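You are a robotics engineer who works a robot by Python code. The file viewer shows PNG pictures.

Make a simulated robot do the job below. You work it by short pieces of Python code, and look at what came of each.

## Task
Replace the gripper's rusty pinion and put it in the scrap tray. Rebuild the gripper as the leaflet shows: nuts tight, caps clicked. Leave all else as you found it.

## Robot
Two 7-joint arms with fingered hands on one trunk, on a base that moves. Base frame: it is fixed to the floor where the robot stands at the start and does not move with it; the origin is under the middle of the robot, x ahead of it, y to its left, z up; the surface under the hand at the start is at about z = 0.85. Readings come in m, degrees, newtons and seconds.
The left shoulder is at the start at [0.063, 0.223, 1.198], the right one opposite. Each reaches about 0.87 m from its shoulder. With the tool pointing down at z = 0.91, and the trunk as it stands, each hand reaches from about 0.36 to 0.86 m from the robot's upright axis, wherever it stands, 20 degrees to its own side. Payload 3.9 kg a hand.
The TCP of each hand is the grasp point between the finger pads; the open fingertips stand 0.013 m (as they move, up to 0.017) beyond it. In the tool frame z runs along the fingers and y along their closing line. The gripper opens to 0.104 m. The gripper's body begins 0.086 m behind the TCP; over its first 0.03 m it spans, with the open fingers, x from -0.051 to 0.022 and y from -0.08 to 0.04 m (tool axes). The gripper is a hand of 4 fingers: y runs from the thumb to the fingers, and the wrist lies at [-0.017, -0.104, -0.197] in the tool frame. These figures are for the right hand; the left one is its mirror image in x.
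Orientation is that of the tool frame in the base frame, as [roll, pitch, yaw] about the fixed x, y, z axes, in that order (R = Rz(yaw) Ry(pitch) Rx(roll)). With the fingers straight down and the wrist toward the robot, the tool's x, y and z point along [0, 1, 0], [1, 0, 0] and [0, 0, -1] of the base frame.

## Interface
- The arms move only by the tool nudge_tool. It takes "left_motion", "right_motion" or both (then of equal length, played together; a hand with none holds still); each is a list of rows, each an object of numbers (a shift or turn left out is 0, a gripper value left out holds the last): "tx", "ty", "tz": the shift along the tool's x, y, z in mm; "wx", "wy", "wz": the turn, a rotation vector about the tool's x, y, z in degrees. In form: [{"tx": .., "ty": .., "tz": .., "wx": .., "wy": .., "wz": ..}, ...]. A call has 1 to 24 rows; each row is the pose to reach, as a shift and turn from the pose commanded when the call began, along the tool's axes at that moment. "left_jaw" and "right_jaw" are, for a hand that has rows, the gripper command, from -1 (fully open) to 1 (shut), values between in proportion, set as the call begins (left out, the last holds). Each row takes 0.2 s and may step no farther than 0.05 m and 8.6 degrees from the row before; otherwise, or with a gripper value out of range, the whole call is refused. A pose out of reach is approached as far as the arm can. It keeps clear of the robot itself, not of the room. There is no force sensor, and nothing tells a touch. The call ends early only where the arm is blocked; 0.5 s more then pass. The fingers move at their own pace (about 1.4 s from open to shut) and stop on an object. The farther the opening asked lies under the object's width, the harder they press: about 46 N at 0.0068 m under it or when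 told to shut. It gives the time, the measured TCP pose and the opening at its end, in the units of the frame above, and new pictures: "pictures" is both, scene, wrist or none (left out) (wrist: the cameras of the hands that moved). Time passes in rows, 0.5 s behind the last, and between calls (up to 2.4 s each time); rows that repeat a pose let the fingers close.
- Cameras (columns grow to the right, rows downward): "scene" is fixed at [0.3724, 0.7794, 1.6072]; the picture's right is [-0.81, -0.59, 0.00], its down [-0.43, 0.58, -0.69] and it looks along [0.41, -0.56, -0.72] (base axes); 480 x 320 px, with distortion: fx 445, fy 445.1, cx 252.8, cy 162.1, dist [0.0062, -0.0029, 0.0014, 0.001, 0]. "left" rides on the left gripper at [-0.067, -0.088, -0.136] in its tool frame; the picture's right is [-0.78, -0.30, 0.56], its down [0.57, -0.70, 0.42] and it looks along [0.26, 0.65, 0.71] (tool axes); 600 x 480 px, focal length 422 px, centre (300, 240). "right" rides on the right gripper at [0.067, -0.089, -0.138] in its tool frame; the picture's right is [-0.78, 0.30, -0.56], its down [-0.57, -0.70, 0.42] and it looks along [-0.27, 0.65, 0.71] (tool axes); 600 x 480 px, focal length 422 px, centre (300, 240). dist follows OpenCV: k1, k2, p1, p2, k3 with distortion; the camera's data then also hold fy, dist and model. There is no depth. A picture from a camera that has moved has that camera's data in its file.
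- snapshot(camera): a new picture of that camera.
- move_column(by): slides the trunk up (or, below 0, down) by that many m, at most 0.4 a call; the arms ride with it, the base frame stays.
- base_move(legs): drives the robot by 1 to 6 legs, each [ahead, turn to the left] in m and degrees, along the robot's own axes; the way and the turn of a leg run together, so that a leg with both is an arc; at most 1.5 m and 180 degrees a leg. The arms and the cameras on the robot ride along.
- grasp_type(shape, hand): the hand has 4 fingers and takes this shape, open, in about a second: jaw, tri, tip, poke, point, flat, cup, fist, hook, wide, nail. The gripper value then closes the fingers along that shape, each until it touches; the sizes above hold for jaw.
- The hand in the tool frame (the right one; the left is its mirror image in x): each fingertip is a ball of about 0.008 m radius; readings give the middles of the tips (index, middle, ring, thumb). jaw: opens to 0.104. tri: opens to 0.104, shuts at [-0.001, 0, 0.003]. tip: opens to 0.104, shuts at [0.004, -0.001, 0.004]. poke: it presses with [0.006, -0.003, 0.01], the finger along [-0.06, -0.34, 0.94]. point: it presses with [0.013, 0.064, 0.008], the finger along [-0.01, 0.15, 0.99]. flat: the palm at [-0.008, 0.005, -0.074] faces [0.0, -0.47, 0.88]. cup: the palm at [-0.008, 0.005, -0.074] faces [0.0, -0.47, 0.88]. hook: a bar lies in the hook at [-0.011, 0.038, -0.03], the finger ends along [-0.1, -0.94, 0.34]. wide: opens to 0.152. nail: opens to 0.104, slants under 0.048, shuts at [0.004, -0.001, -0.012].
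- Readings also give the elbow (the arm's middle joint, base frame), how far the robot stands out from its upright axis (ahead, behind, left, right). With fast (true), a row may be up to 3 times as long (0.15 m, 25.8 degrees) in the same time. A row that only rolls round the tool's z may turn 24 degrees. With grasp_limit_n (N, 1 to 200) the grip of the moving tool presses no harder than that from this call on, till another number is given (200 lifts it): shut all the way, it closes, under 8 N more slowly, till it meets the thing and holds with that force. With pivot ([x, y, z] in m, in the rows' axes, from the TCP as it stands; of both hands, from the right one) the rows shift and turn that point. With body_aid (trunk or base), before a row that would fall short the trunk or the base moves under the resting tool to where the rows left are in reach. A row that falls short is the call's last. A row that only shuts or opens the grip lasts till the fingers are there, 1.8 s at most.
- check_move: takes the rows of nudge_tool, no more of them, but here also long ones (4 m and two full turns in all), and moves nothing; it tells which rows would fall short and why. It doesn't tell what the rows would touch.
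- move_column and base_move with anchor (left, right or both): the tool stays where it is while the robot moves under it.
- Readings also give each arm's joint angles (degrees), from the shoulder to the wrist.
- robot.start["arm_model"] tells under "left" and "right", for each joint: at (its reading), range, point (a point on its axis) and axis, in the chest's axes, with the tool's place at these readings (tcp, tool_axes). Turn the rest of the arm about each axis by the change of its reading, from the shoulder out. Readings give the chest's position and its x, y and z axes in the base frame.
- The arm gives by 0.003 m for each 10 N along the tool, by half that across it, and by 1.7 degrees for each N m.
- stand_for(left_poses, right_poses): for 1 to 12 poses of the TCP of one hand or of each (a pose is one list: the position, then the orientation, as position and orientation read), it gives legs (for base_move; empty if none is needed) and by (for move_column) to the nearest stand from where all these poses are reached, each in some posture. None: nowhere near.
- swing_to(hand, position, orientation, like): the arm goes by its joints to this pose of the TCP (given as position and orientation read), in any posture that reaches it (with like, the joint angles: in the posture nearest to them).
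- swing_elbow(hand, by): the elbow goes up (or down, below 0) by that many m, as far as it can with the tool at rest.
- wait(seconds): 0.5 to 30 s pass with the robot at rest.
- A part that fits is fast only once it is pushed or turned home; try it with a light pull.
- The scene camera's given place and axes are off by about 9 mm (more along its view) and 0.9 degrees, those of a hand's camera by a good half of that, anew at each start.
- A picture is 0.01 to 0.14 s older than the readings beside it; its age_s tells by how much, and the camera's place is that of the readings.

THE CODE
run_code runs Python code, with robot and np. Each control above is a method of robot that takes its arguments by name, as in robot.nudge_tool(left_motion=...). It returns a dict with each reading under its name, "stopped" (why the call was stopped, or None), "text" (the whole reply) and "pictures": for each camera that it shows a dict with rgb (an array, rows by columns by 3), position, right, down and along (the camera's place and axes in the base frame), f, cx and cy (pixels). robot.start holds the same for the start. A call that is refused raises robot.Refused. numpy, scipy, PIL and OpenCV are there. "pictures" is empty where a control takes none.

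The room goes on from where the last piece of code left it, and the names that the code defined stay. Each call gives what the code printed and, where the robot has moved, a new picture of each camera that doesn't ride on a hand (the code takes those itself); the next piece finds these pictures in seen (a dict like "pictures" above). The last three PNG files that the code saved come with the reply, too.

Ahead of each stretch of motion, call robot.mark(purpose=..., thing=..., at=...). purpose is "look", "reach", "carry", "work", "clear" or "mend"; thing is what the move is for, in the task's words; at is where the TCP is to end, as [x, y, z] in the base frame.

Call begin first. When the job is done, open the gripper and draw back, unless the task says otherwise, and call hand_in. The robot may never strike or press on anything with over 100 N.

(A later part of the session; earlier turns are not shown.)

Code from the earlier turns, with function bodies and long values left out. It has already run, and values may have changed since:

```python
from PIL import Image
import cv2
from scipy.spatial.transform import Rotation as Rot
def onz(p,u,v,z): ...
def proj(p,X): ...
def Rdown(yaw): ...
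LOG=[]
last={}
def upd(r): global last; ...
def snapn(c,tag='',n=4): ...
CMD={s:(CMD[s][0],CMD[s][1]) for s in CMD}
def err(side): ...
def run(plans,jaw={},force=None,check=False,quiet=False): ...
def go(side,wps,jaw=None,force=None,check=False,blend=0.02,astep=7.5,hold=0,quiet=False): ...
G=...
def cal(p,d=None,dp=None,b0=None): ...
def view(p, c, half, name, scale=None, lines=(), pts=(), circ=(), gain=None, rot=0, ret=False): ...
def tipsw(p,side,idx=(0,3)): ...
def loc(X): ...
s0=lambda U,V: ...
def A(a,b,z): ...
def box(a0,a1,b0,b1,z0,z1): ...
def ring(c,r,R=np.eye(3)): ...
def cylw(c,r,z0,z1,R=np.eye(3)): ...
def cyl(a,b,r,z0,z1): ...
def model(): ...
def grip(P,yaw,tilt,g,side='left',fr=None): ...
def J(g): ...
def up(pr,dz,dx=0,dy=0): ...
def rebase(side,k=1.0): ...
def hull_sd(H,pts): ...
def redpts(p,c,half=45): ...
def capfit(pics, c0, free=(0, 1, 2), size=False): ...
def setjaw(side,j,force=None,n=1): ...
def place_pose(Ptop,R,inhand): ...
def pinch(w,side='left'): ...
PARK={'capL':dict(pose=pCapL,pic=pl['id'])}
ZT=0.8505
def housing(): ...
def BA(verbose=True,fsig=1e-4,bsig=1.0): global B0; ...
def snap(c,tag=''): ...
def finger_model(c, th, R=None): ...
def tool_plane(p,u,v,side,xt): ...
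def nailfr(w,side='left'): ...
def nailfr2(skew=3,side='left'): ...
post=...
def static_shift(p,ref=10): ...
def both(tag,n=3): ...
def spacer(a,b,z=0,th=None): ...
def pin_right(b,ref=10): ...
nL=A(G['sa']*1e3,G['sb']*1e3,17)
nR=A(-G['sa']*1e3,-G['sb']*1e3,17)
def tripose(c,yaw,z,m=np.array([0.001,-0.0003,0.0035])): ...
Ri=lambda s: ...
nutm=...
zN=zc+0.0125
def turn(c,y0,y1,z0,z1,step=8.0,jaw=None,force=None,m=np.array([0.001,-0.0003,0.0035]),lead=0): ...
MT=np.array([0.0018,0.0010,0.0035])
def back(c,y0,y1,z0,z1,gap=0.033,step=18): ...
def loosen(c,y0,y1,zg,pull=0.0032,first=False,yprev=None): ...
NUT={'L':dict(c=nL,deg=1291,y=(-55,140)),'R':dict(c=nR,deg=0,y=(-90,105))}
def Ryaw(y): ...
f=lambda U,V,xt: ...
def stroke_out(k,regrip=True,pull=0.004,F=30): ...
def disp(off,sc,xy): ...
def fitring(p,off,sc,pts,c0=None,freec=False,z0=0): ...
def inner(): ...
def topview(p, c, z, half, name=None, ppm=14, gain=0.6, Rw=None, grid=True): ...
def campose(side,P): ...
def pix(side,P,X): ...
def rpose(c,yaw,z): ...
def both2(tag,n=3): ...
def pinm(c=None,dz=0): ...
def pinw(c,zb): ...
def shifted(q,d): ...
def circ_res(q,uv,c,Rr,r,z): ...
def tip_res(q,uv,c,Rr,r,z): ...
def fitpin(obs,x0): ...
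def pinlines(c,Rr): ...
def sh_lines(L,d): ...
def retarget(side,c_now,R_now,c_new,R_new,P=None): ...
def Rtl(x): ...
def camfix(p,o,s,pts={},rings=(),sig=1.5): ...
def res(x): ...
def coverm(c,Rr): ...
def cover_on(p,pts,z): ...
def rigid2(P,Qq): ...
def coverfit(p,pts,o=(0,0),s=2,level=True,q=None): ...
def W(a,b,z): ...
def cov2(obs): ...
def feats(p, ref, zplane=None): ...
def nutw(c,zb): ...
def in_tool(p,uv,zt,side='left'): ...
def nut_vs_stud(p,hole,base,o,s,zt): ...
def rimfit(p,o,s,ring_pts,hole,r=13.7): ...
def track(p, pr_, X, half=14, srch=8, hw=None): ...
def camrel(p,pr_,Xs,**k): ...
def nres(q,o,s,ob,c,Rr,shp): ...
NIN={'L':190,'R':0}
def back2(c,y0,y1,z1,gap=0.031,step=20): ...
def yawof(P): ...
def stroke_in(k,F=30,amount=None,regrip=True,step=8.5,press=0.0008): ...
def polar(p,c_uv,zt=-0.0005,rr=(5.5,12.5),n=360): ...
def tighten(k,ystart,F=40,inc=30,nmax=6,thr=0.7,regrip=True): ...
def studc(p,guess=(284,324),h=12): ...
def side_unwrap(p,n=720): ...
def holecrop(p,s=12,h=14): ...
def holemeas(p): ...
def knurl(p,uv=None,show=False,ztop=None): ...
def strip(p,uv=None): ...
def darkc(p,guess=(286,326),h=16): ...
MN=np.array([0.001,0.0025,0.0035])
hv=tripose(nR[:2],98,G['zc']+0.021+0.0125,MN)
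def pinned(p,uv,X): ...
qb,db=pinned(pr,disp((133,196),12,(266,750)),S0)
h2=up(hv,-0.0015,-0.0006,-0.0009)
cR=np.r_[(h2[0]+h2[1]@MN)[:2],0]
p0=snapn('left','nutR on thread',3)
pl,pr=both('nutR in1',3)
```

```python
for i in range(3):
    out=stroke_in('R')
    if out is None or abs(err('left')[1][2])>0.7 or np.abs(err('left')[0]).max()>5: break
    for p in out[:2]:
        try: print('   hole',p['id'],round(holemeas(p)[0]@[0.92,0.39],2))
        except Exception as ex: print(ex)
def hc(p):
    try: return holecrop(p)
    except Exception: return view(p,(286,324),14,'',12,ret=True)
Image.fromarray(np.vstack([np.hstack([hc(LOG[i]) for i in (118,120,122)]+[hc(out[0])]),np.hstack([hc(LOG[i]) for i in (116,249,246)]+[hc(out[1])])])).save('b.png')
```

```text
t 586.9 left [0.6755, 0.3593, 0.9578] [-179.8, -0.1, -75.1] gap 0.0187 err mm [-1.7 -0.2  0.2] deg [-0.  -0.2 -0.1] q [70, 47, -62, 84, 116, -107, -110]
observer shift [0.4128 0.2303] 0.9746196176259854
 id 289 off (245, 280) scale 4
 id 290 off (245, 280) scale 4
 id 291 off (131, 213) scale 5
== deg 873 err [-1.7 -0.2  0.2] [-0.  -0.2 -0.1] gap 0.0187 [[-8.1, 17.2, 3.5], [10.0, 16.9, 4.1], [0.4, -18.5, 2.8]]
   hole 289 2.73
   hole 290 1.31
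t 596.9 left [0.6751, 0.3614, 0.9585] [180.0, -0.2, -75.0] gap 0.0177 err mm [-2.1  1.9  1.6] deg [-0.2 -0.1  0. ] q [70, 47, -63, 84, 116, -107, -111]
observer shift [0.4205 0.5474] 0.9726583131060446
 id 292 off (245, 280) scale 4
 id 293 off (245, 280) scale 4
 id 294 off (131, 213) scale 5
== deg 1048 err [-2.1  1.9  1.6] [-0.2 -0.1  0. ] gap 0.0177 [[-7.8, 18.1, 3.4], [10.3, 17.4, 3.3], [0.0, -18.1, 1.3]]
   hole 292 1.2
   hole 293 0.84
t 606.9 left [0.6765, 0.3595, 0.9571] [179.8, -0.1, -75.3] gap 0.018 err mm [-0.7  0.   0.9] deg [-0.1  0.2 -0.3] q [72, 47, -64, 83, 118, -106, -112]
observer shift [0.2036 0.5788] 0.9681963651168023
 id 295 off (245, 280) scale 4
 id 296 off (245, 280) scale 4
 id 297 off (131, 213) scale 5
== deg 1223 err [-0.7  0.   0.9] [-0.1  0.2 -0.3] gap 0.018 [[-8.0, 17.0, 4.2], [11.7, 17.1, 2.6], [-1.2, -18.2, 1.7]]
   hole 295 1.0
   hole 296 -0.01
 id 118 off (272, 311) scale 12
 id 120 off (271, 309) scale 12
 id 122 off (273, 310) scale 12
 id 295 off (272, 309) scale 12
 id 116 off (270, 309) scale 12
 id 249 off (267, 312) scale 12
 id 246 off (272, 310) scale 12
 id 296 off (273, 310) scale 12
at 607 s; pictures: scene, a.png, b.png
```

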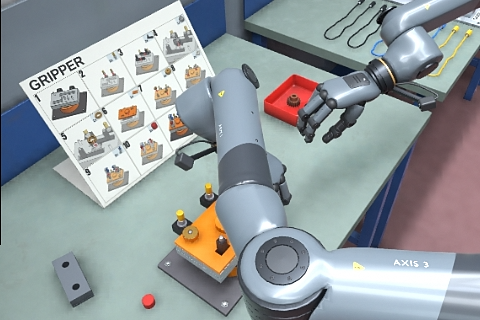

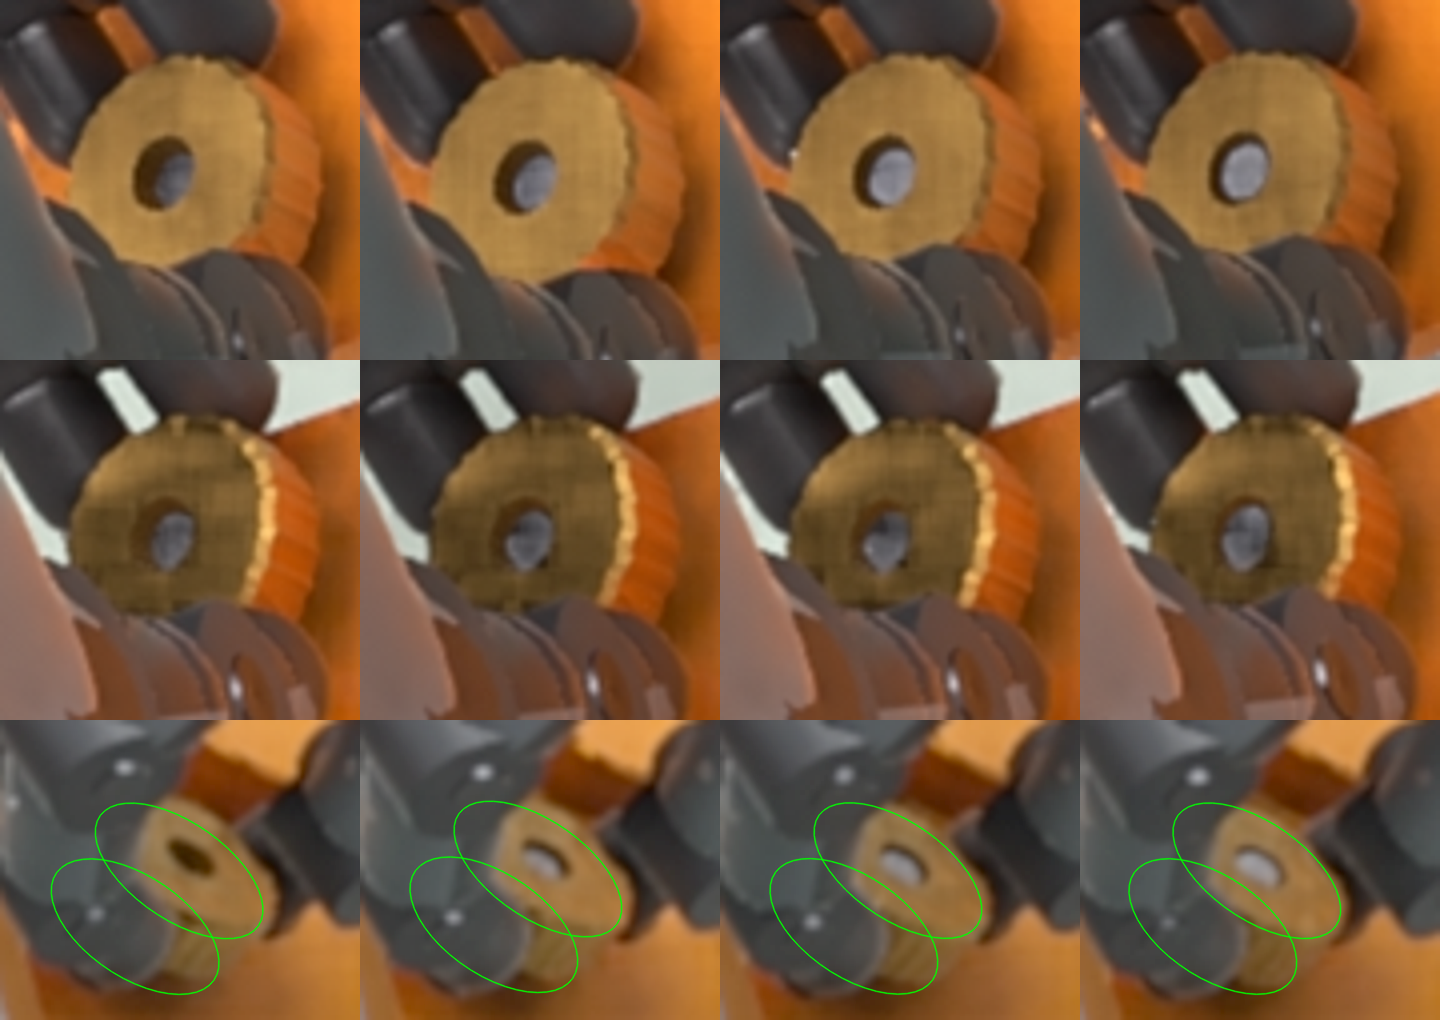

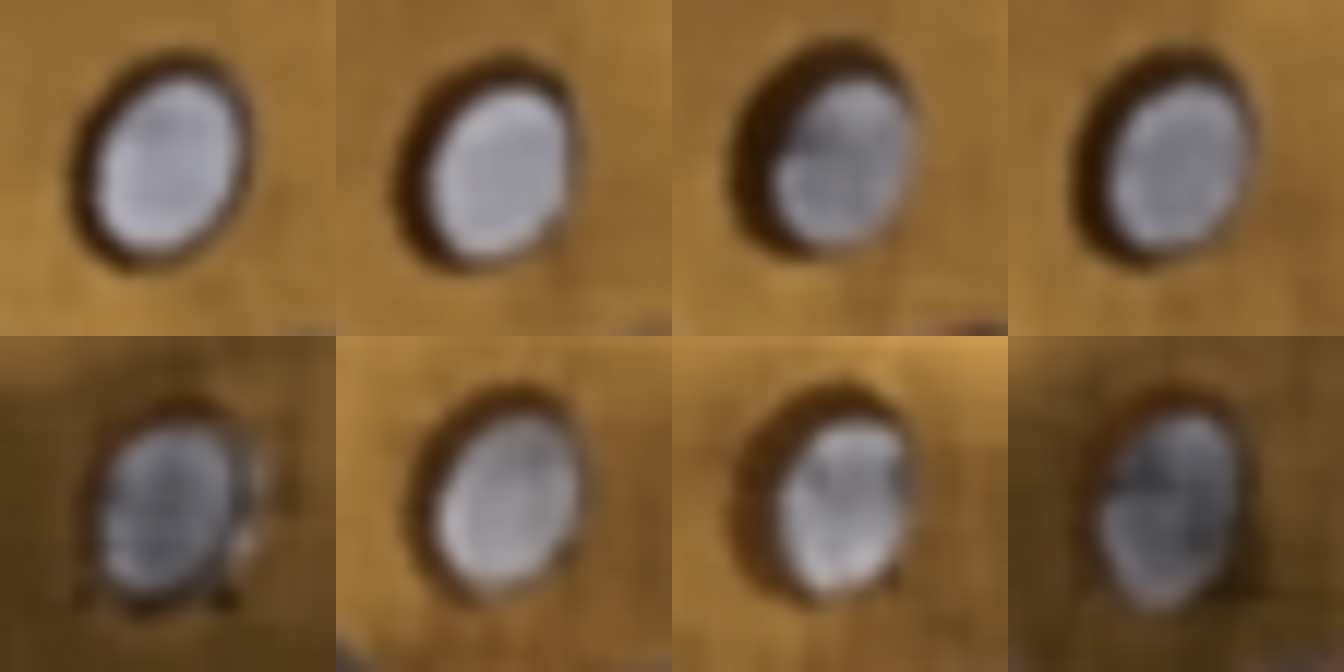

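```python
def tighten2(k,ystart,incs,F=40,thr=0.62,regrip=True):
    N=NUT[k];c=N['c'];zg=zN+0.0003
    if regrip:
        back2(c,yawof(CMD['left']),ystart,zg);run({'left':[CMD['left']]},{'left':1},F,quiet=True)
    y=yawof(CMD['left']);ps=[snapn('left','tight0',4)]
    def hm(p):
        try: return round(holemeas(p)[0]@[0.92,0.39],2)
        except Exception: return None
    print('start',err('left')[1].round(2),hm(ps[0]))
    for inc in incs:
        r=turn(c,y,y-inc,zg-0.0004,zg-0.0004,8 if inc>40 else 5,m=MT);y-=inc;NIN[k]+=inc
        ps.append(snapn('left','tight',4));ep,e=err('left');tp=np.array(last['left_fingertips'])
        print('   deg',round(NIN[k]),'yaw err',e.round(2),'hole',hm(ps[-1]),np.round(tp[[0,1,3]]*1e3,1).tolist())
        if r['stopped'] or abs(e[2])>thr or np.abs(ep).max()>4 or abs(tp[3,0])>0.0022: break
    ims=[view(p,(288,322),(42,42),'',5,gain=1.0,ret=True) for p in ps[-6:]]
    while len(ims)%3: ims.append(0*ims[0])
    Image.fromarray(np.vstack([np.hstack(ims[i:i+3]) for i in range(0,len(ims),3)])).save('a.png')
    return ps
ps=tighten2('R',100,[110,22,22,21])
```

```text
start [-0.08 -0.12 -0.1 ] 0.45
t 615.6 left [0.6727, 0.3596, 0.9558] [179.8, 0.1, -9.8] gap 0.0169 err mm [-2.4  0.8 -0.8] deg [-0.2  0.1  0.2] q [58, 67, -57, 106, 115, -67, -58]
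   deg 1333 yaw err [-0.18  0.13  0.2 ] hole 0.29 [[-7.5, 15.4, 4.7], [10.8, 18.3, 3.1], [0.0, -17.0, 2.1]]
t 617.1 left [0.6728, 0.3614, 0.9564] [-179.9, 0.3, -31.7] gap 0.0169 err mm [-2.9  2.1 -0.2] deg [0.2 0.2 0.3] q [61, 59, -57, 96, 118, -83, -77]
   deg 1355 yaw err [0.24 0.2  0.3 ] hole 0.1 [[-7.5, 15.4, 4.7], [10.8, 18.3, 3.1], [0.0, -17.0, 2.1]]
t 618.7 left [0.675, 0.3613, 0.9563] [-179.9, -0.1, -53.8] gap 0.0168 err mm [-1.4  1.8 -0.3] deg [-0.  -0.1  0.2] q [66, 52, -59, 88, 118, -97, -94]
   deg 1377 yaw err [-0.02 -0.14  0.2 ] hole -0.78 [[-8.1, 15.2, 2.8], [10.8, 18.3, 3.1], [0.0, -17.0, 2.1]]
t 620.2 left [0.6751, 0.3625, 0.9551] [179.7, 0.2, -74.6] gap 0.0167 err mm [-2.1  3.  -1.5] deg [0.1 0.3 0.4] q [69, 46, -62, 83, 116, -107, -111]
   deg 1398 yaw err [0.11 0.34 0.4 ] hole -0.24 [[-8.1, 15.2, 2.8], [10.8, 18.3, 3.1], [0.0, -17.0, 2.1]]
 id 298 off (246, 280) scale 5
 id 299 off (246, 280) scale 5
 id 300 off (246, 280) scale 5
 id 301 off (246, 280) scale 5
 id 302 off (246, 280) scale 5
at 620 s; pictures: scene, a.png
```

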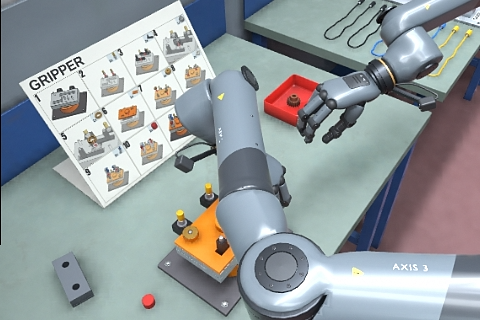

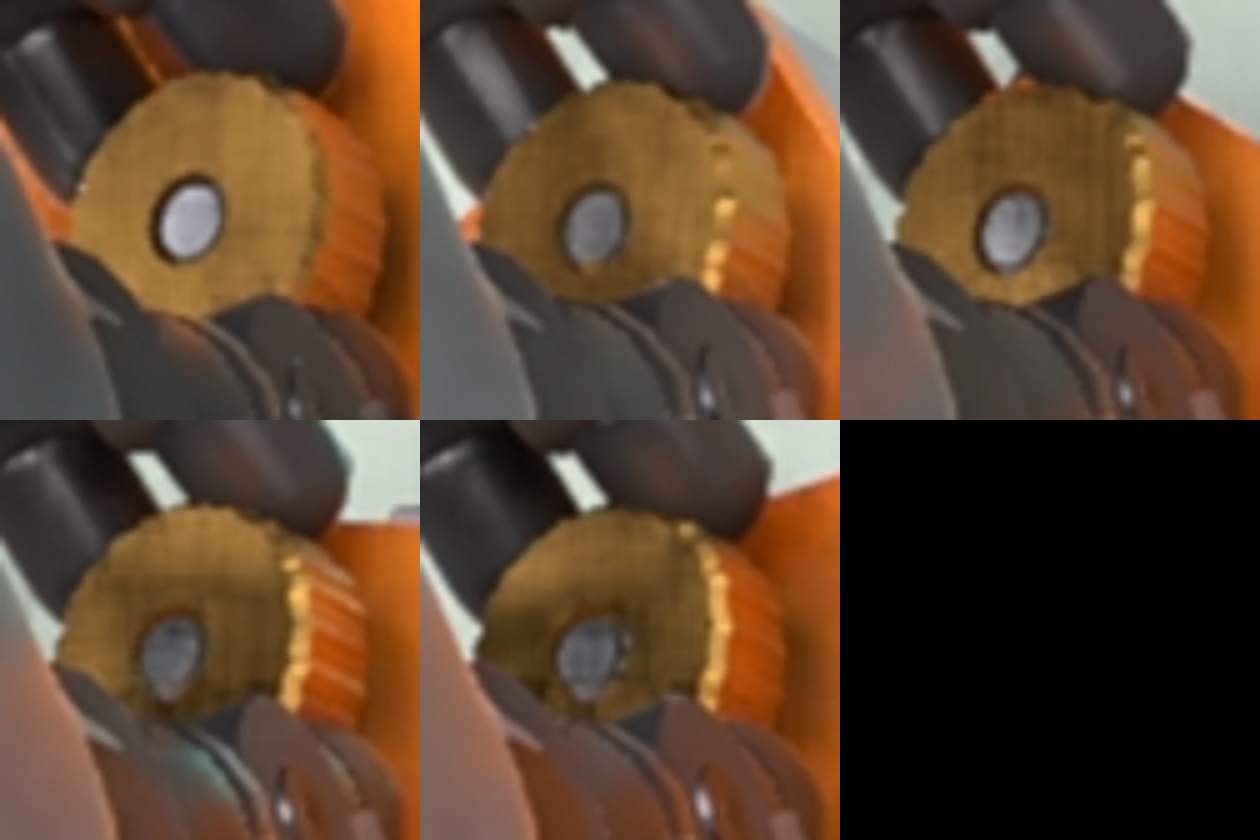

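```python
ps=tighten2('R',75,[45,20,20,20,20,20])
im=np.vstack([side_unwrap(p) for p in ps]);Image.fromarray(im).resize((1440,int(im.shape[0]*1.2))).save('b.png')
```

```text
start [-0.04  0.22 -0.2 ] -0.02
t 627.2 left [0.671, 0.3572, 0.9563] [179.9, 0.1, 29.8] gap 0.018 err mm [-3.6 -0.3 -0.3] deg [-0.1  0.  -0.2] q [56, 78, -64, 124, 86, -44, -4]
   deg 1443 yaw err [-0.14  0.04 -0.2 ] hole -0.16 [[-7.5, 15.9, 3.5], [11.8, 17.4, 3.3], [-0.2, -17.2, 1.8]]
t 628.4 left [0.6708, 0.3584, 0.9569] [179.8, 0.0, 10.3] gap 0.0176 err mm [-3.9  0.2  0.3] deg [-0.2 -0.   0.3] q [58, 74, -61, 116, 106, -52, -35]
   deg 1463 yaw err [-0.2  -0.04  0.3 ] hole -0.11 [[-7.5, 15.9, 3.5], [11.1, 18.7, 4.3], [-0.2, -17.2, 1.8]]
t 630.0 left [0.6716, 0.3608, 0.9571] [179.9, 0.1, -9.7] gap 0.0175 err mm [-3.5  2.   0.5] deg [-0.1  0.1  0.3] q [59, 68, -58, 106, 116, -67, -58]
   deg 1483 yaw err [-0.08  0.12  0.3 ] hole -0.64 [[-7.5, 15.9, 3.5], [11.2, 18.2, 3.7], [-1.0, -17.3, 2.2]]
t 631.4 left [0.6736, 0.3617, 0.9571] [179.9, 0.3, -29.5] gap 0.0176 err mm [-2.   2.4  0.5] deg [0.1 0.3 0.5] q [62, 60, -58, 97, 118, -81, -76]
   deg 1503 yaw err [0.06 0.31 0.5 ] hole -0.02 [[-7.5, 15.9, 3.5], [11.2, 18.2, 3.7], [-2.3, -17.6, 2.1]]
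 id 303 off (246, 280) scale 5
 id 304 off (246, 280) scale 5
 id 305 off (246, 280) scale 5
 id 306 off (246, 280) scale 5
 id 307 off (246, 280) scale 5
at 631 s; pictures: scene, a.png, b.png
```

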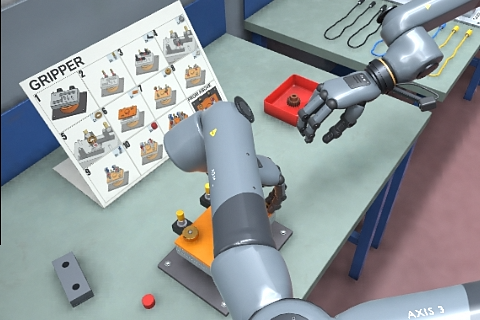

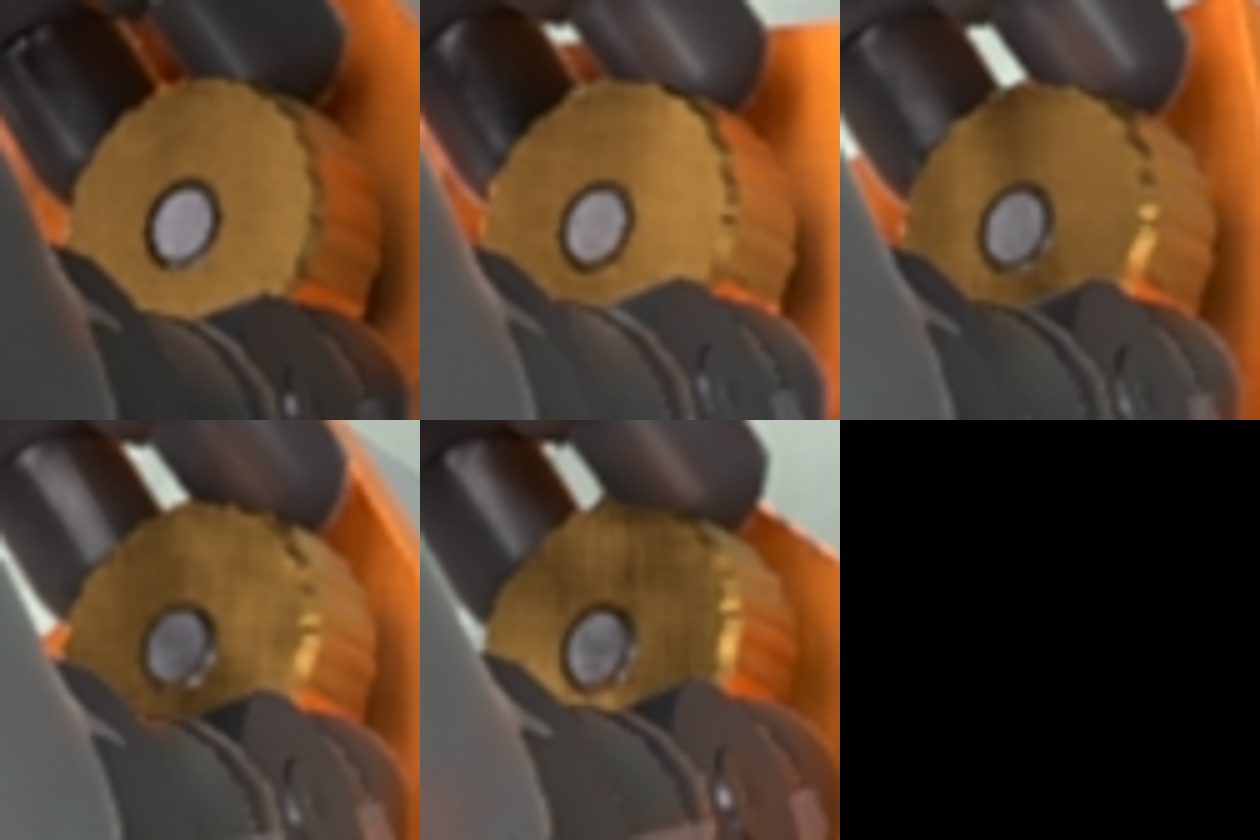

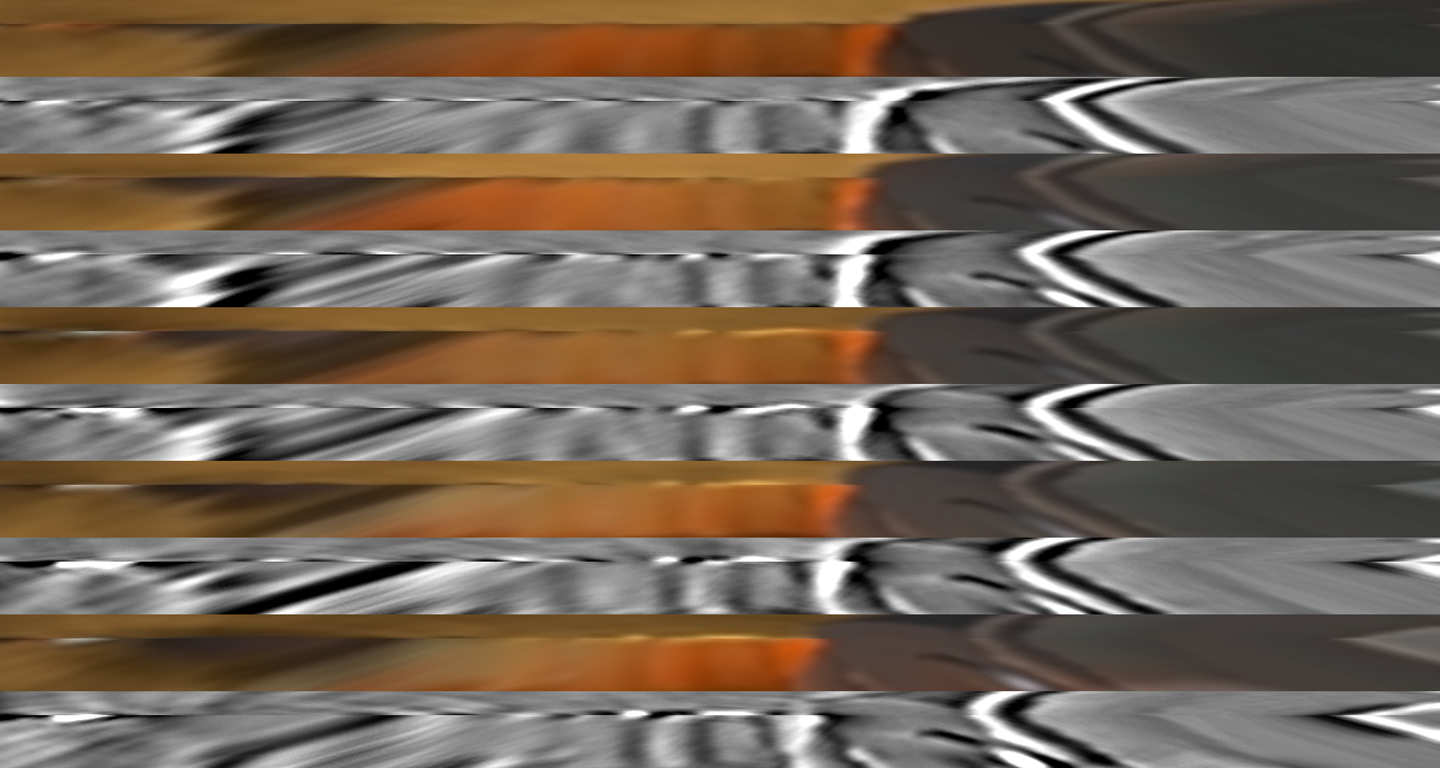

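```python
pa=ps[-1]
ps2=tighten2('R',0,[11],regrip=False)
im=np.vstack([side_unwrap(p) for p in (ps[-2],)+tuple(ps2)]);Image.fromarray(im).resize((1440,int(im.shape[0]*2))).save('b.png')
```

```text
start [0.06 0.31 0.5 ] 0.06
t 632.6 left [0.6741, 0.3622, 0.9571] [179.9, 0.0, -40.0] gap 0.0176 err mm [-1.8  2.8  0.5] deg [-0.1  0.1  1. ] q [63, 56, -58, 92, 118, -88, -84]
   deg 1514 yaw err [-0.08  0.06  1.  ] hole -0.12 [[-7.5, 15.9, 3.5], [11.2, 18.2, 3.7], [-2.7, -16.4, 2.1]]
 id 308 off (246, 280) scale 5
 id 309 off (246, 280) scale 5
at 633 s; pictures: scene, a.png, b.png
```

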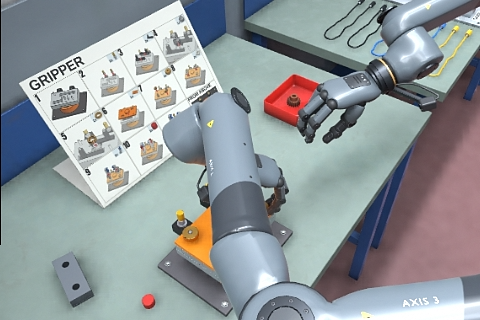

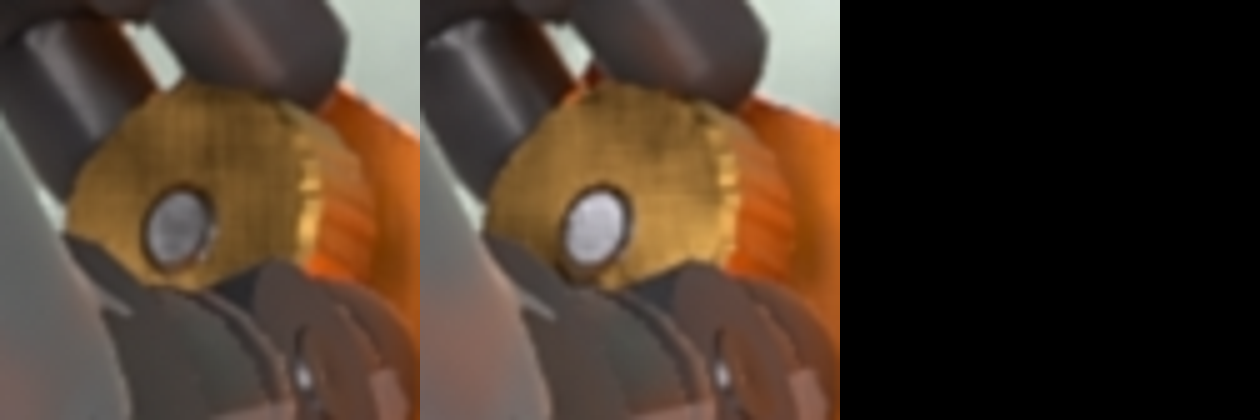

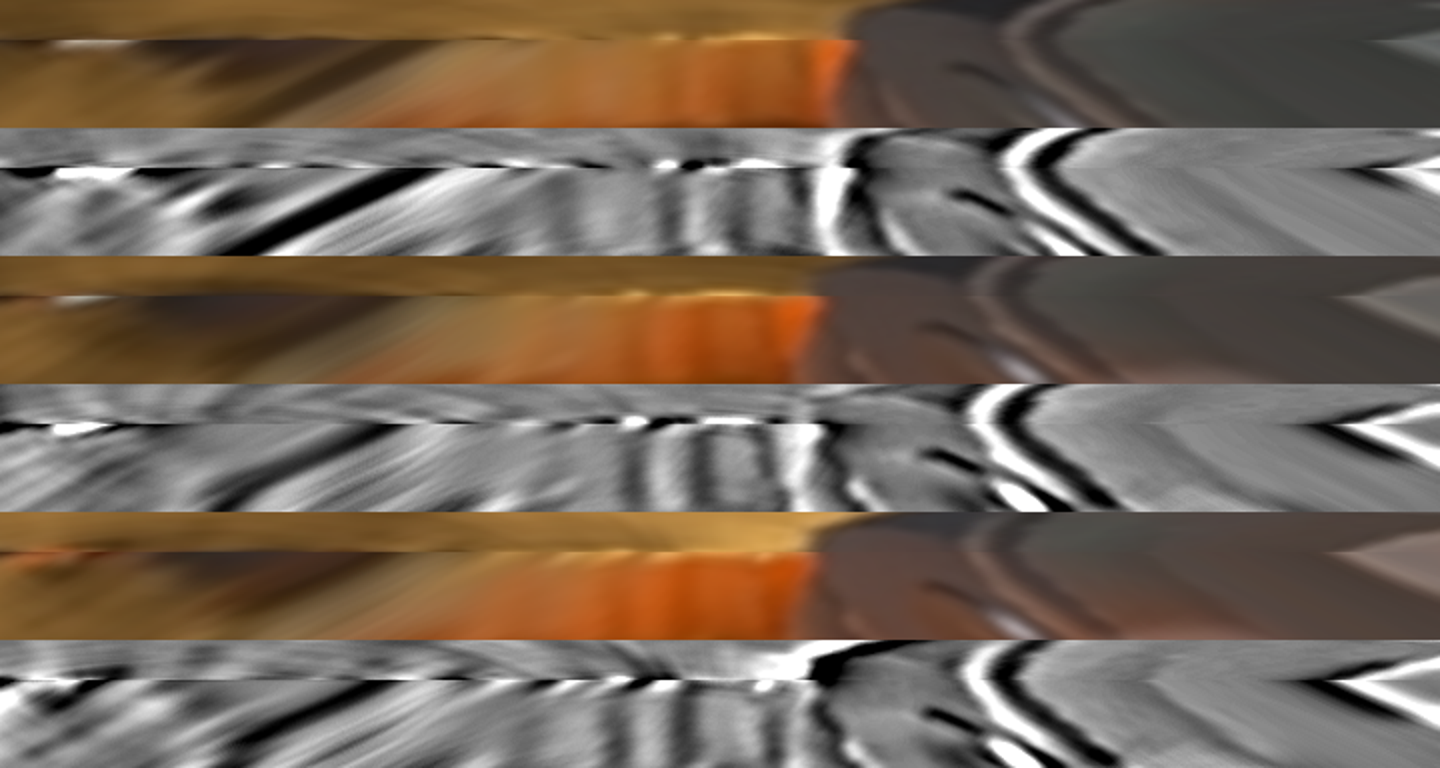

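```python
ps3=tighten2('R',0,[8],regrip=False)
im=np.vstack([side_unwrap(p) for p in tuple(ps3)+(LOG[262],LOG[263],LOG[264])]);Image.fromarray(im).resize((1440,int(im.shape[0]*1.6))).save('b.png')
```

```text
start [-0.08  0.06  1.  ] -0.1
t 633.8 left [0.6751, 0.3615, 0.9569] [179.8, 0.1, -48.0] gap 0.0175 err mm [-1.1  2.   0.3] deg [-0.1  0.2  1. ] q [64, 53, -58, 90, 118, -93, -90]
   deg 1522 yaw err [-0.06  0.22  1.  ] hole -0.42 [[-8.2, 16.6, 4.1], [11.2, 18.2, 3.7], [3.5, -17.4, 2.1]]
 id 310 off (246, 280) scale 5
 id 311 off (246, 280) scale 5
at 634 s; pictures: scene, a.png, b.png
```

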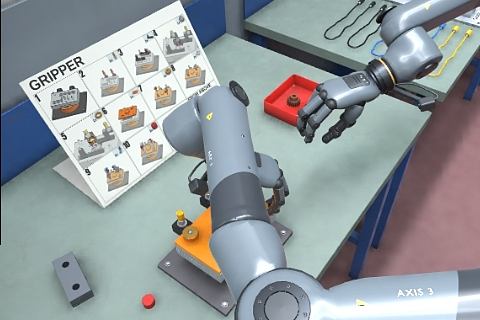

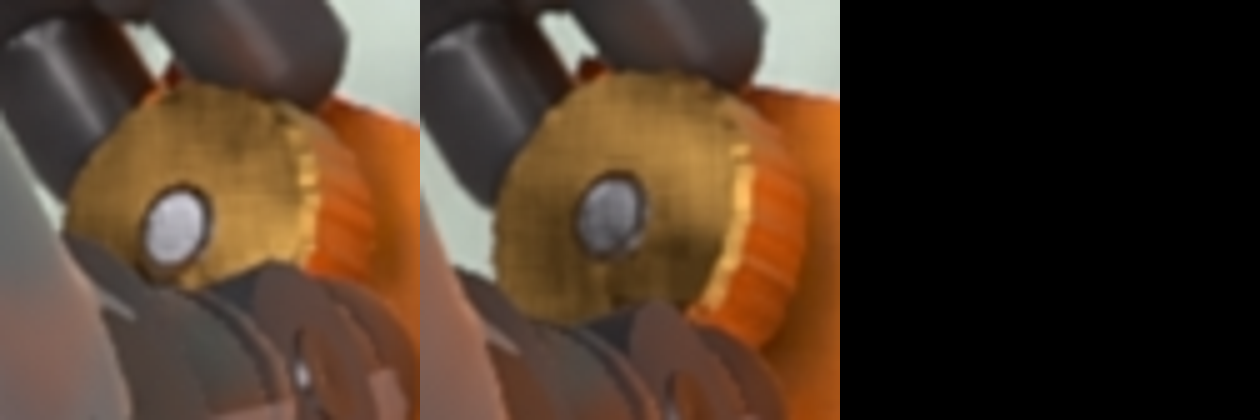

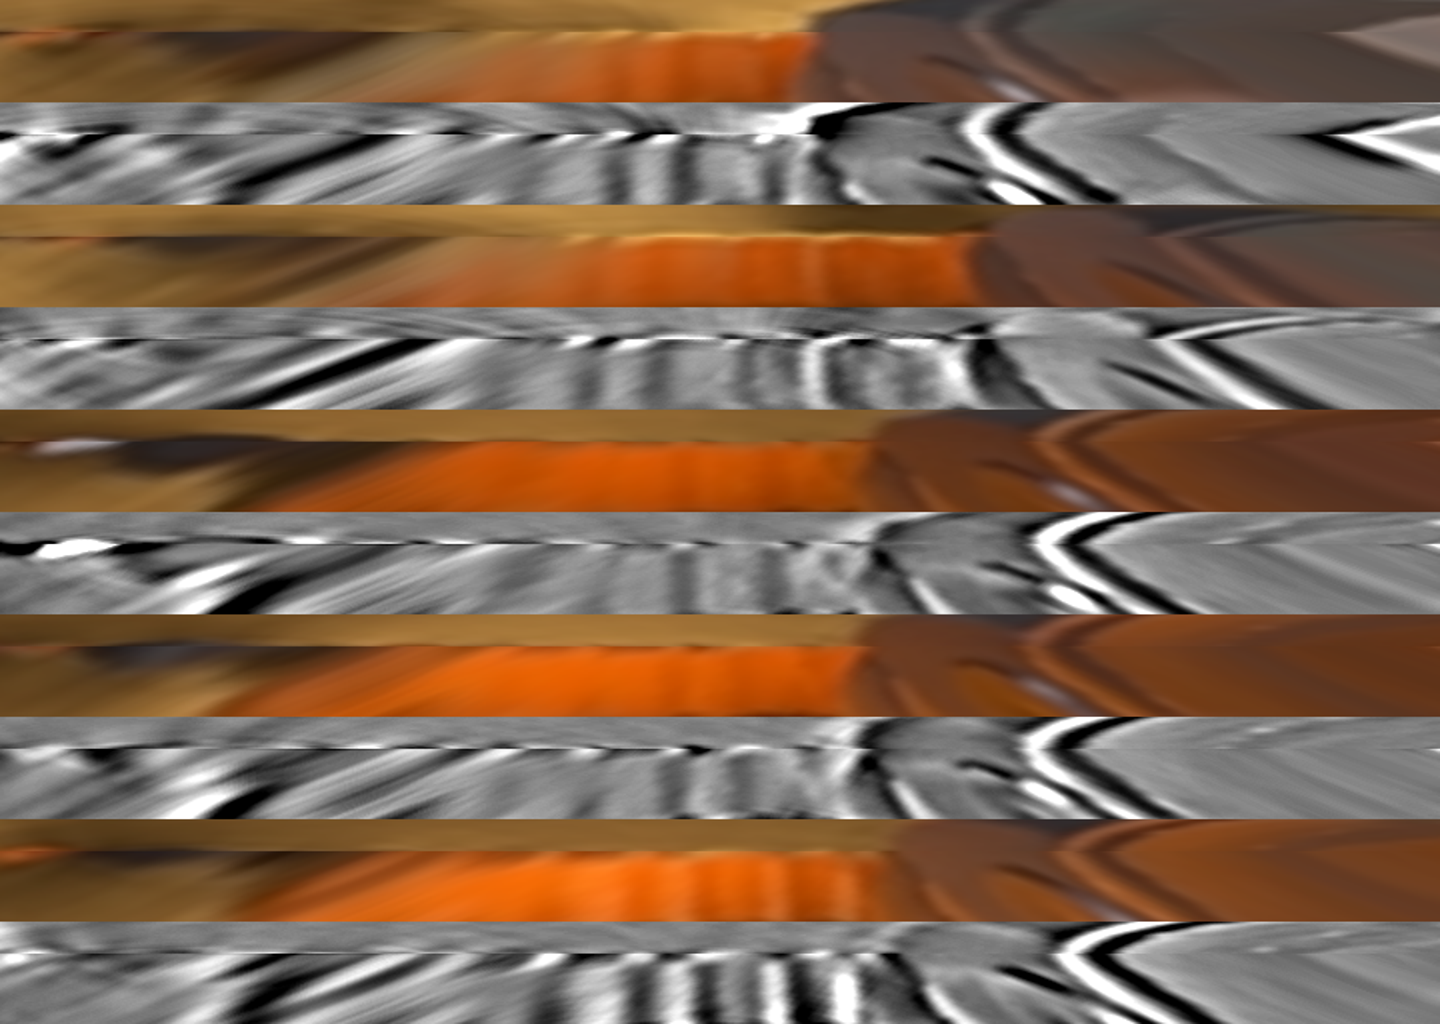

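```python
c0=CMD['left']
robot.mark(purpose='clear',thing='thumb nut',at=up(c0,0.055)[0].tolist())
run({'left':[c0,c0,c0]},{'left':J(0.040)})
pk=snapn('left','nutR final',8)
gS=grip(np.r_[PARK['spR']['c'][:2],ZT+0.0035],PARK['spR']['th']+3.0,-3,0,fr=nailfr2());print(gS[0],yawof(gS),PARK['spR']['pose'][0])
robot.mark(purpose='reach',thing='spacer',at=gS[0].tolist())
wps=[(*up(c0,0.055),0.015,0.015),(np.array([0.665,0.56,1.015]),Rdown(-15),0.04),(*up(gS,0.12,0,-0.015),0.04),(*up(gS,0.065),0.025)]
go('left',wps,blend=0.04)
upd(robot.grasp_type(shape='nail',hand='left'))
pl=snapn('left','spR above2',4);pr=snapn('right','nuts on',12);pin_right(pr);NUTSON=pr
def spw(c,th,z0=ZT):
    Rz=Rot.from_euler('z',th,degrees=True).as_matrix();f=lambda h,z:[np.r_[c[:2],z]+Rz@np.array([a*h,b*h,0])/1000 for a,b in [(1,1),(1,-1),(-1,-1),(-1,1),(1,1)]]
    return [f(15,z0),f(15,z0+0.008),f(7,z0+0.008)]
view(pl,np.r_[PARK['spR']['c'][:2],ZT],80,'a.png',scale=6,lines=spw(PARK['spR']['c'],-1))
a=view(pr,A(0,0,5),90,'',scale=4,ret=True);b=view(LOG[78],A(0,0,5),90,'',scale=4,ret=True);Image.fromarray(np.hstack([a,b])).save('b.png')
```

```text
t 635.4 left [0.6752, 0.3618, 0.9567] [-180.0, 0.0, -48.9] gap 0.039 err mm [-1.   2.3  0.1] deg [ 0.  -0.   0.1] q [65, 53, -58, 89, 118, -94, -91]
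[0.663  0.7217 0.8513] 5.004109501935267 [0.665  0.722  0.8527]
t 639.1 left [0.6594, 0.7238, 0.9173] [-179.9, 3.0, 5.3] gap 0.0388 err mm [-3.6  2.1  1. ] deg [-0.1 -0.   0.3] q [47, 79, -53, 61, 128, -88, -97]
observer shift [0.7126 1.2879] 0.9719104665751681
a.png id 313 off (277, 278) scale 6
 id 314 off (86, 125) scale 4
 id 78 off (86, 124) scale 4
at 640 s; pictures: scene, a.png, b.png
```

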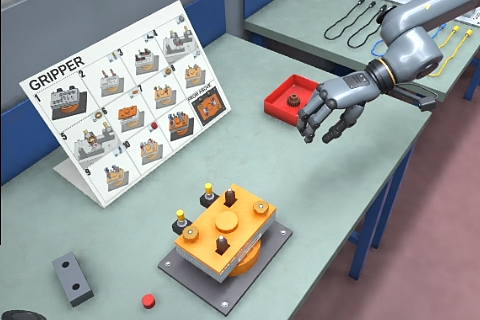

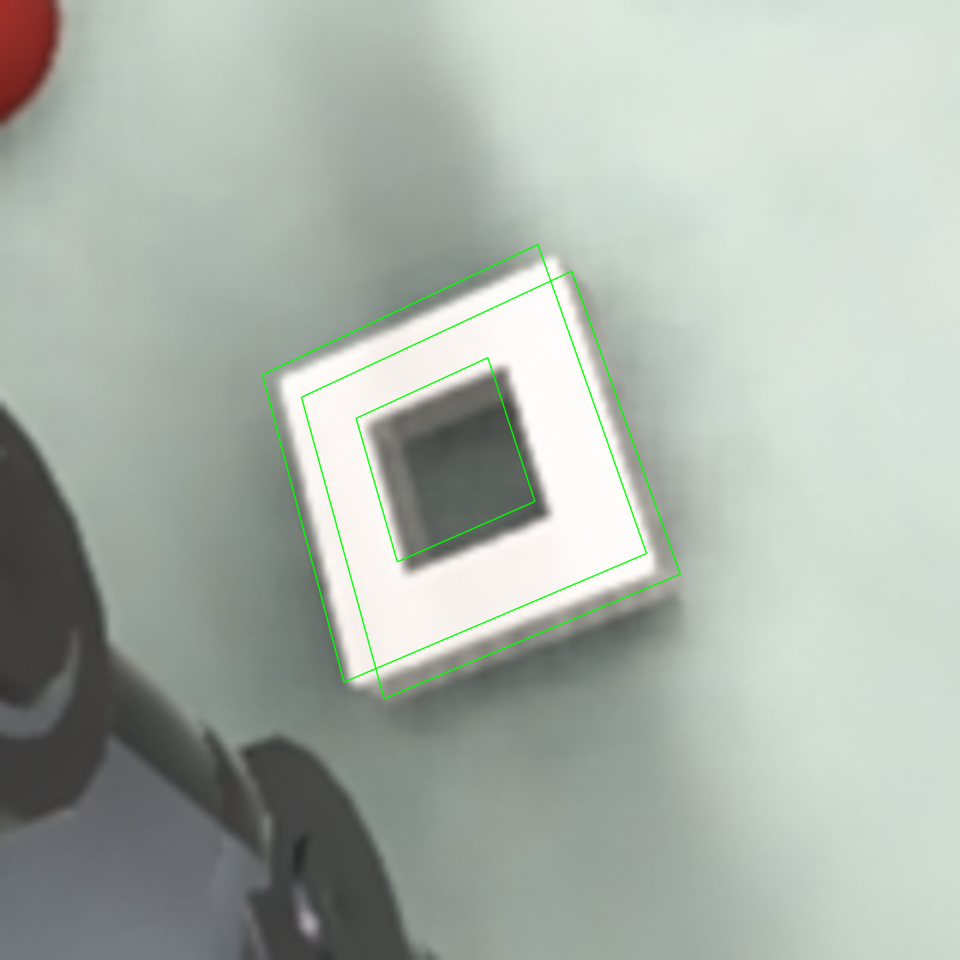

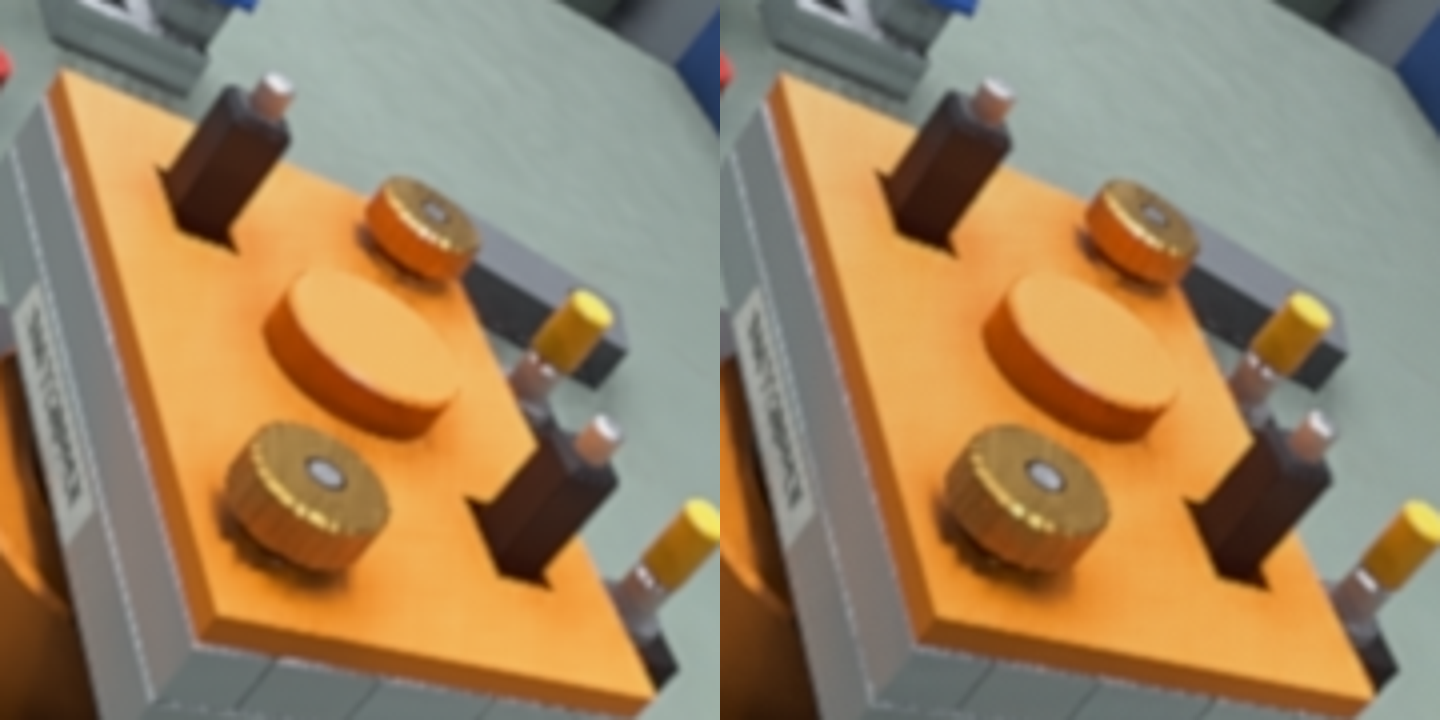

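```python
def reg(pa,pb,X,mask_fn,h=26,S=6):
    ca=proj(cal(pa),X);x0,y0=int(ca[0]-h),int(ca[1]-h)
    def prep(p):
        im=cv2.resize(p['rgb'][y0:y0+2*h,x0:x0+2*h].astype(np.float32),None,fx=S,fy=S,interpolation=cv2.INTER_CUBIC);return im
    a,b=prep(pa),prep(pb);yy,xx=np.mgrid[:2*h*S,:2*h*S];m=mask_fn((xx+.5)/S+x0,(yy+.5)/S+y0)
    def res(v):
        M=np.float32([[1,0,v[0]*S],[0,1,v[1]*S]]);w=cv2.warpAffine(b,M,a.shape[1::-1],flags=cv2.INTER_CUBIC|cv2.WARP_INVERSE_MAP,borderMode=cv2.BORDER_REPLICATE)
        out=[]
        for ch in range(3):
            A_=np.c_[w[...,ch][m],np.ones(m.sum())];out.append(A_@np.linalg.lstsq(A_,a[...,ch][m],rcond=None)[0]-a[...,ch][m])
        return np.concatenate(out)[::3]
    from scipy.optimize import minimize
    r=minimize(lambda v:np.mean(np.abs(res(v))),[0,0],method='Nelder-Mead',options={'initial_simplex':[[0,0],[.6,0],[0,.6]],'xatol':0.01,'fatol':1e-3});return r.x
for nm,n in(('R',nR),('L',nL)):
    for ref in (78,71):
        pa=LOG[ref];q=cal(pa);top=np.r_[n[:2],G['zc']+0.017];ct=proj(q,top);sc_=np.linalg.norm(proj(q,top+[0,0,0.001])-ct);upv=(proj(q,top+[0,0,0.001])-ct)/sc_
        px=422/np.linalg.norm(top-q['position'])/1000
        def hull(P,grow):
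            hh=cv2.convexHull(proj(q,np.vstack(P)).T.astype(np.float32))[:,0]
            def f(x,y):
                d=np.full(x.shape,-1e9)
                for i in range(len(hh)):
                    e=hh[(i+1)%len(hh)]-hh[i];nn=np.array([e[1],-e[0]])/np.linalg.norm(e);d=np.maximum(d,(x-hh[i][0])*nn[0]+(y-hh[i][1])*nn[1])
                return d<grow
            return f
        ms=hull([ring(top,2.8)],0.8);mb=hull([ring(top,14),ring(top-[0,0,0.01],14)],1.5);mi=hull([ring(top,7)],0)
        ds=reg(pa,NUTSON,top,ms);db=reg(pa,NUTSON,top,lambda x,y:mb(x,y)&~mi(x,y))
        print(nm,ref,'stud',ds.round(2),'nut',db.round(2),'nut higher by mm',round((db-ds)@upv/sc_,2))
def sqfit(p,o,s,outer,z,inner=None):
    q=cal(p);P=np.array([onz(q,*disp(o,s,xy),z)[:2] for xy in outer]);c=P.mean(0);d=P-c;th=np.degrees(np.angle(np.mean(-((d[:,0]+1j*d[:,1])/np.abs(d[:,0]+1j*d[:,1]))**4))/4);return c,th,np.linalg.norm(d,axis=1).mean()/np.sqrt(2)*2000
print(sqfit(pl,(277,278),6,[(278,378),(553,256),(657,566),(350,688)],ZT+0.008),sqfit(pl,(277,278),6,[(366,420),(508,365),(551,516),(406,573)],ZT+0.008))
```

```text
R 78 stud [-0.23  0.28] nut [0.04 0.51] nut higher by mm -0.02
R 71 stud [-0.17  0.32] nut [0.02 0.49] nut higher by mm -0.02
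L 78 stud [0.14 0.33] nut [0.15 0.22] nut higher by mm 0.1
L 71 stud [0.17 0.26] nut [0.14 0.18] nut higher by mm 0.05
(array([0.6579, 0.723 ]), np.float64(-2.373822543550462), np.float64(29.73376828620963)) (array([0.6577, 0.7231]), np.float64(-3.3804373687996914), np.float64(14.556759659233103))
at 640 s; pictures: none, as the robot has not moved
```

```python
gS=grip(np.array([0.6578+0.0030,0.7230-0.0019,ZT+0.0037]),0.3,-3,0,fr=nailfr2());print(gS[0],yawof(gS))
go('left',[(*up(gS,0.04),0.006),(*up(gS,0.012),0.008),(*gS,0.004)],jaw=J(0.033),blend=0.003)
p0=snapn('left','spR open2',4);print(last['left_fingertips'])
Image.fromarray(np.hstack([view(p,(295,328),62,'',scale=5,ret=True,circ=tipsw(p,'left')) for p in (p0,LOG[77])])).save('a.png')
```

```text
[0.6651 0.7209 0.8515] 3.304109501935268
t 643.1 left [0.6627, 0.723, 0.8518] [-180.0, 3.1, 3.2] gap 0.0328 err mm [-2.4  2.1  0.3] deg [-0.2  0.1 -0.1] q [48, 70, -57, 51, 127, -86, -104]
[[-0.0099, 0.0229, -0.0119], [0.0104, -0.003, -0.0453], [0.0298, -0.0068, -0.0541], [-0.0007, -0.0253, -0.0139]]
 id 315 off (233, 266) scale 5
 id 77 off (233, 266) scale 5
at 643 s; pictures: scene, a.png
```

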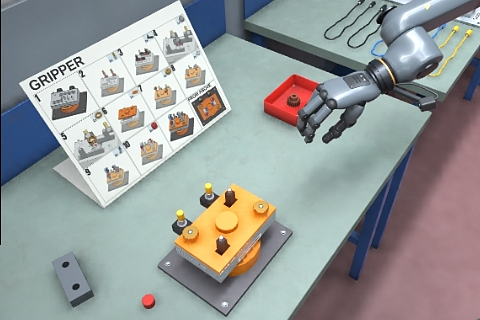

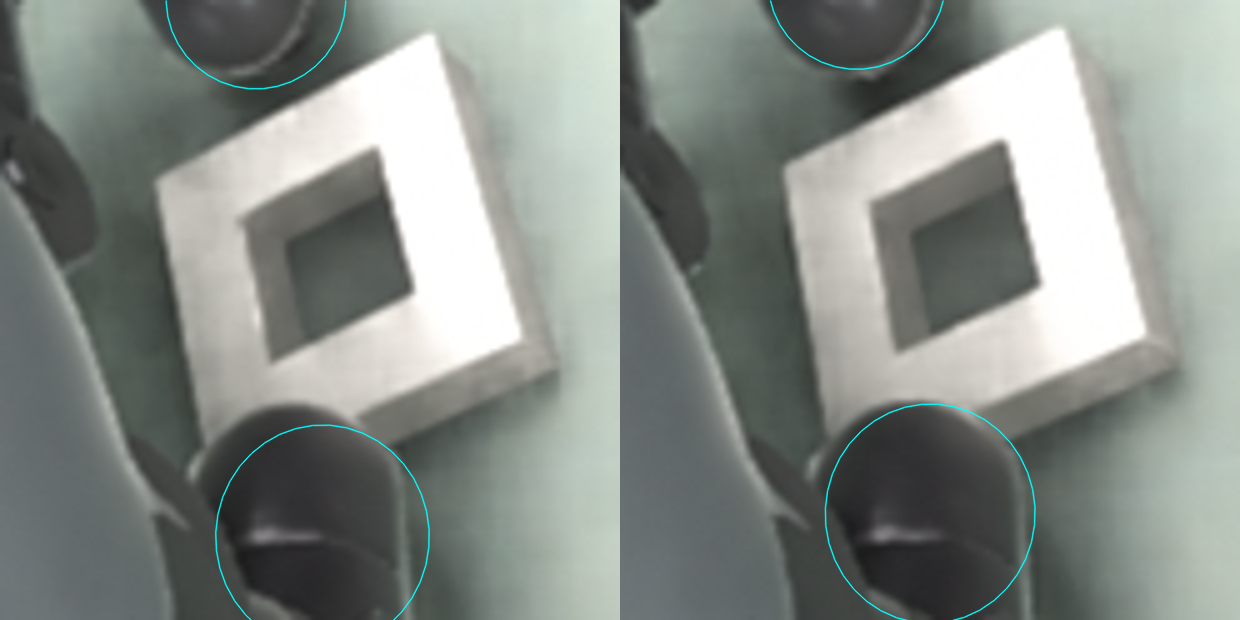

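```python
setjaw('left',1,force=10,n=3)
p1=snapn('left','spR closed2',2)
robot.mark(purpose='carry',thing='spacer',at=A(31,-44,3).tolist())
go('left',[(*up(gS,0.008),0.003),(*up(gS,0.025),0.008)],blend=0.001)
p2=snapn('left','spR lifted2',4);print(last['left_fingertips'])
Image.fromarray(np.hstack([view(p,(295,328),62,'',scale=5,ret=True) for p in (p1,p2)])).save('a.png')
view(NUTSON,A(27,-44,18),40,'b.png',scale=12,gain=0.6,lines=post(27,-44))
```

```text
t 644.8 left [0.6629, 0.7228, 0.8519] [-180.0, 3.1, 3.1] gap 0.023 err mm [-2.2  1.9  0.4] deg [-0.2  0.1 -0.2] q [48, 70, -57, 51, 127, -86, -104]
  tips [-0.0094, 0.0179, -0.0113] [0.0004, -0.0211, -0.013]
t 646.3 left [0.6634, 0.7216, 0.8764] [-180.0, 3.0, 3.1] gap 0.0231 err mm [-1.7  0.7 -0.1] deg [-0.2 -0.  -0.2] q [48, 74, -56, 55, 127, -87, -102]
[[-0.0094, 0.0179, -0.0113], [0.0109, -0.0032, -0.057], [0.0297, -0.0041, -0.0635], [-0.0003, -0.0218, -0.0131]]
 id 316 off (233, 266) scale 5
 id 317 off (233, 266) scale 5
b.png id 314 off (184, 207) scale 12
at 646 s; pictures: scene, a.png, b.png
```

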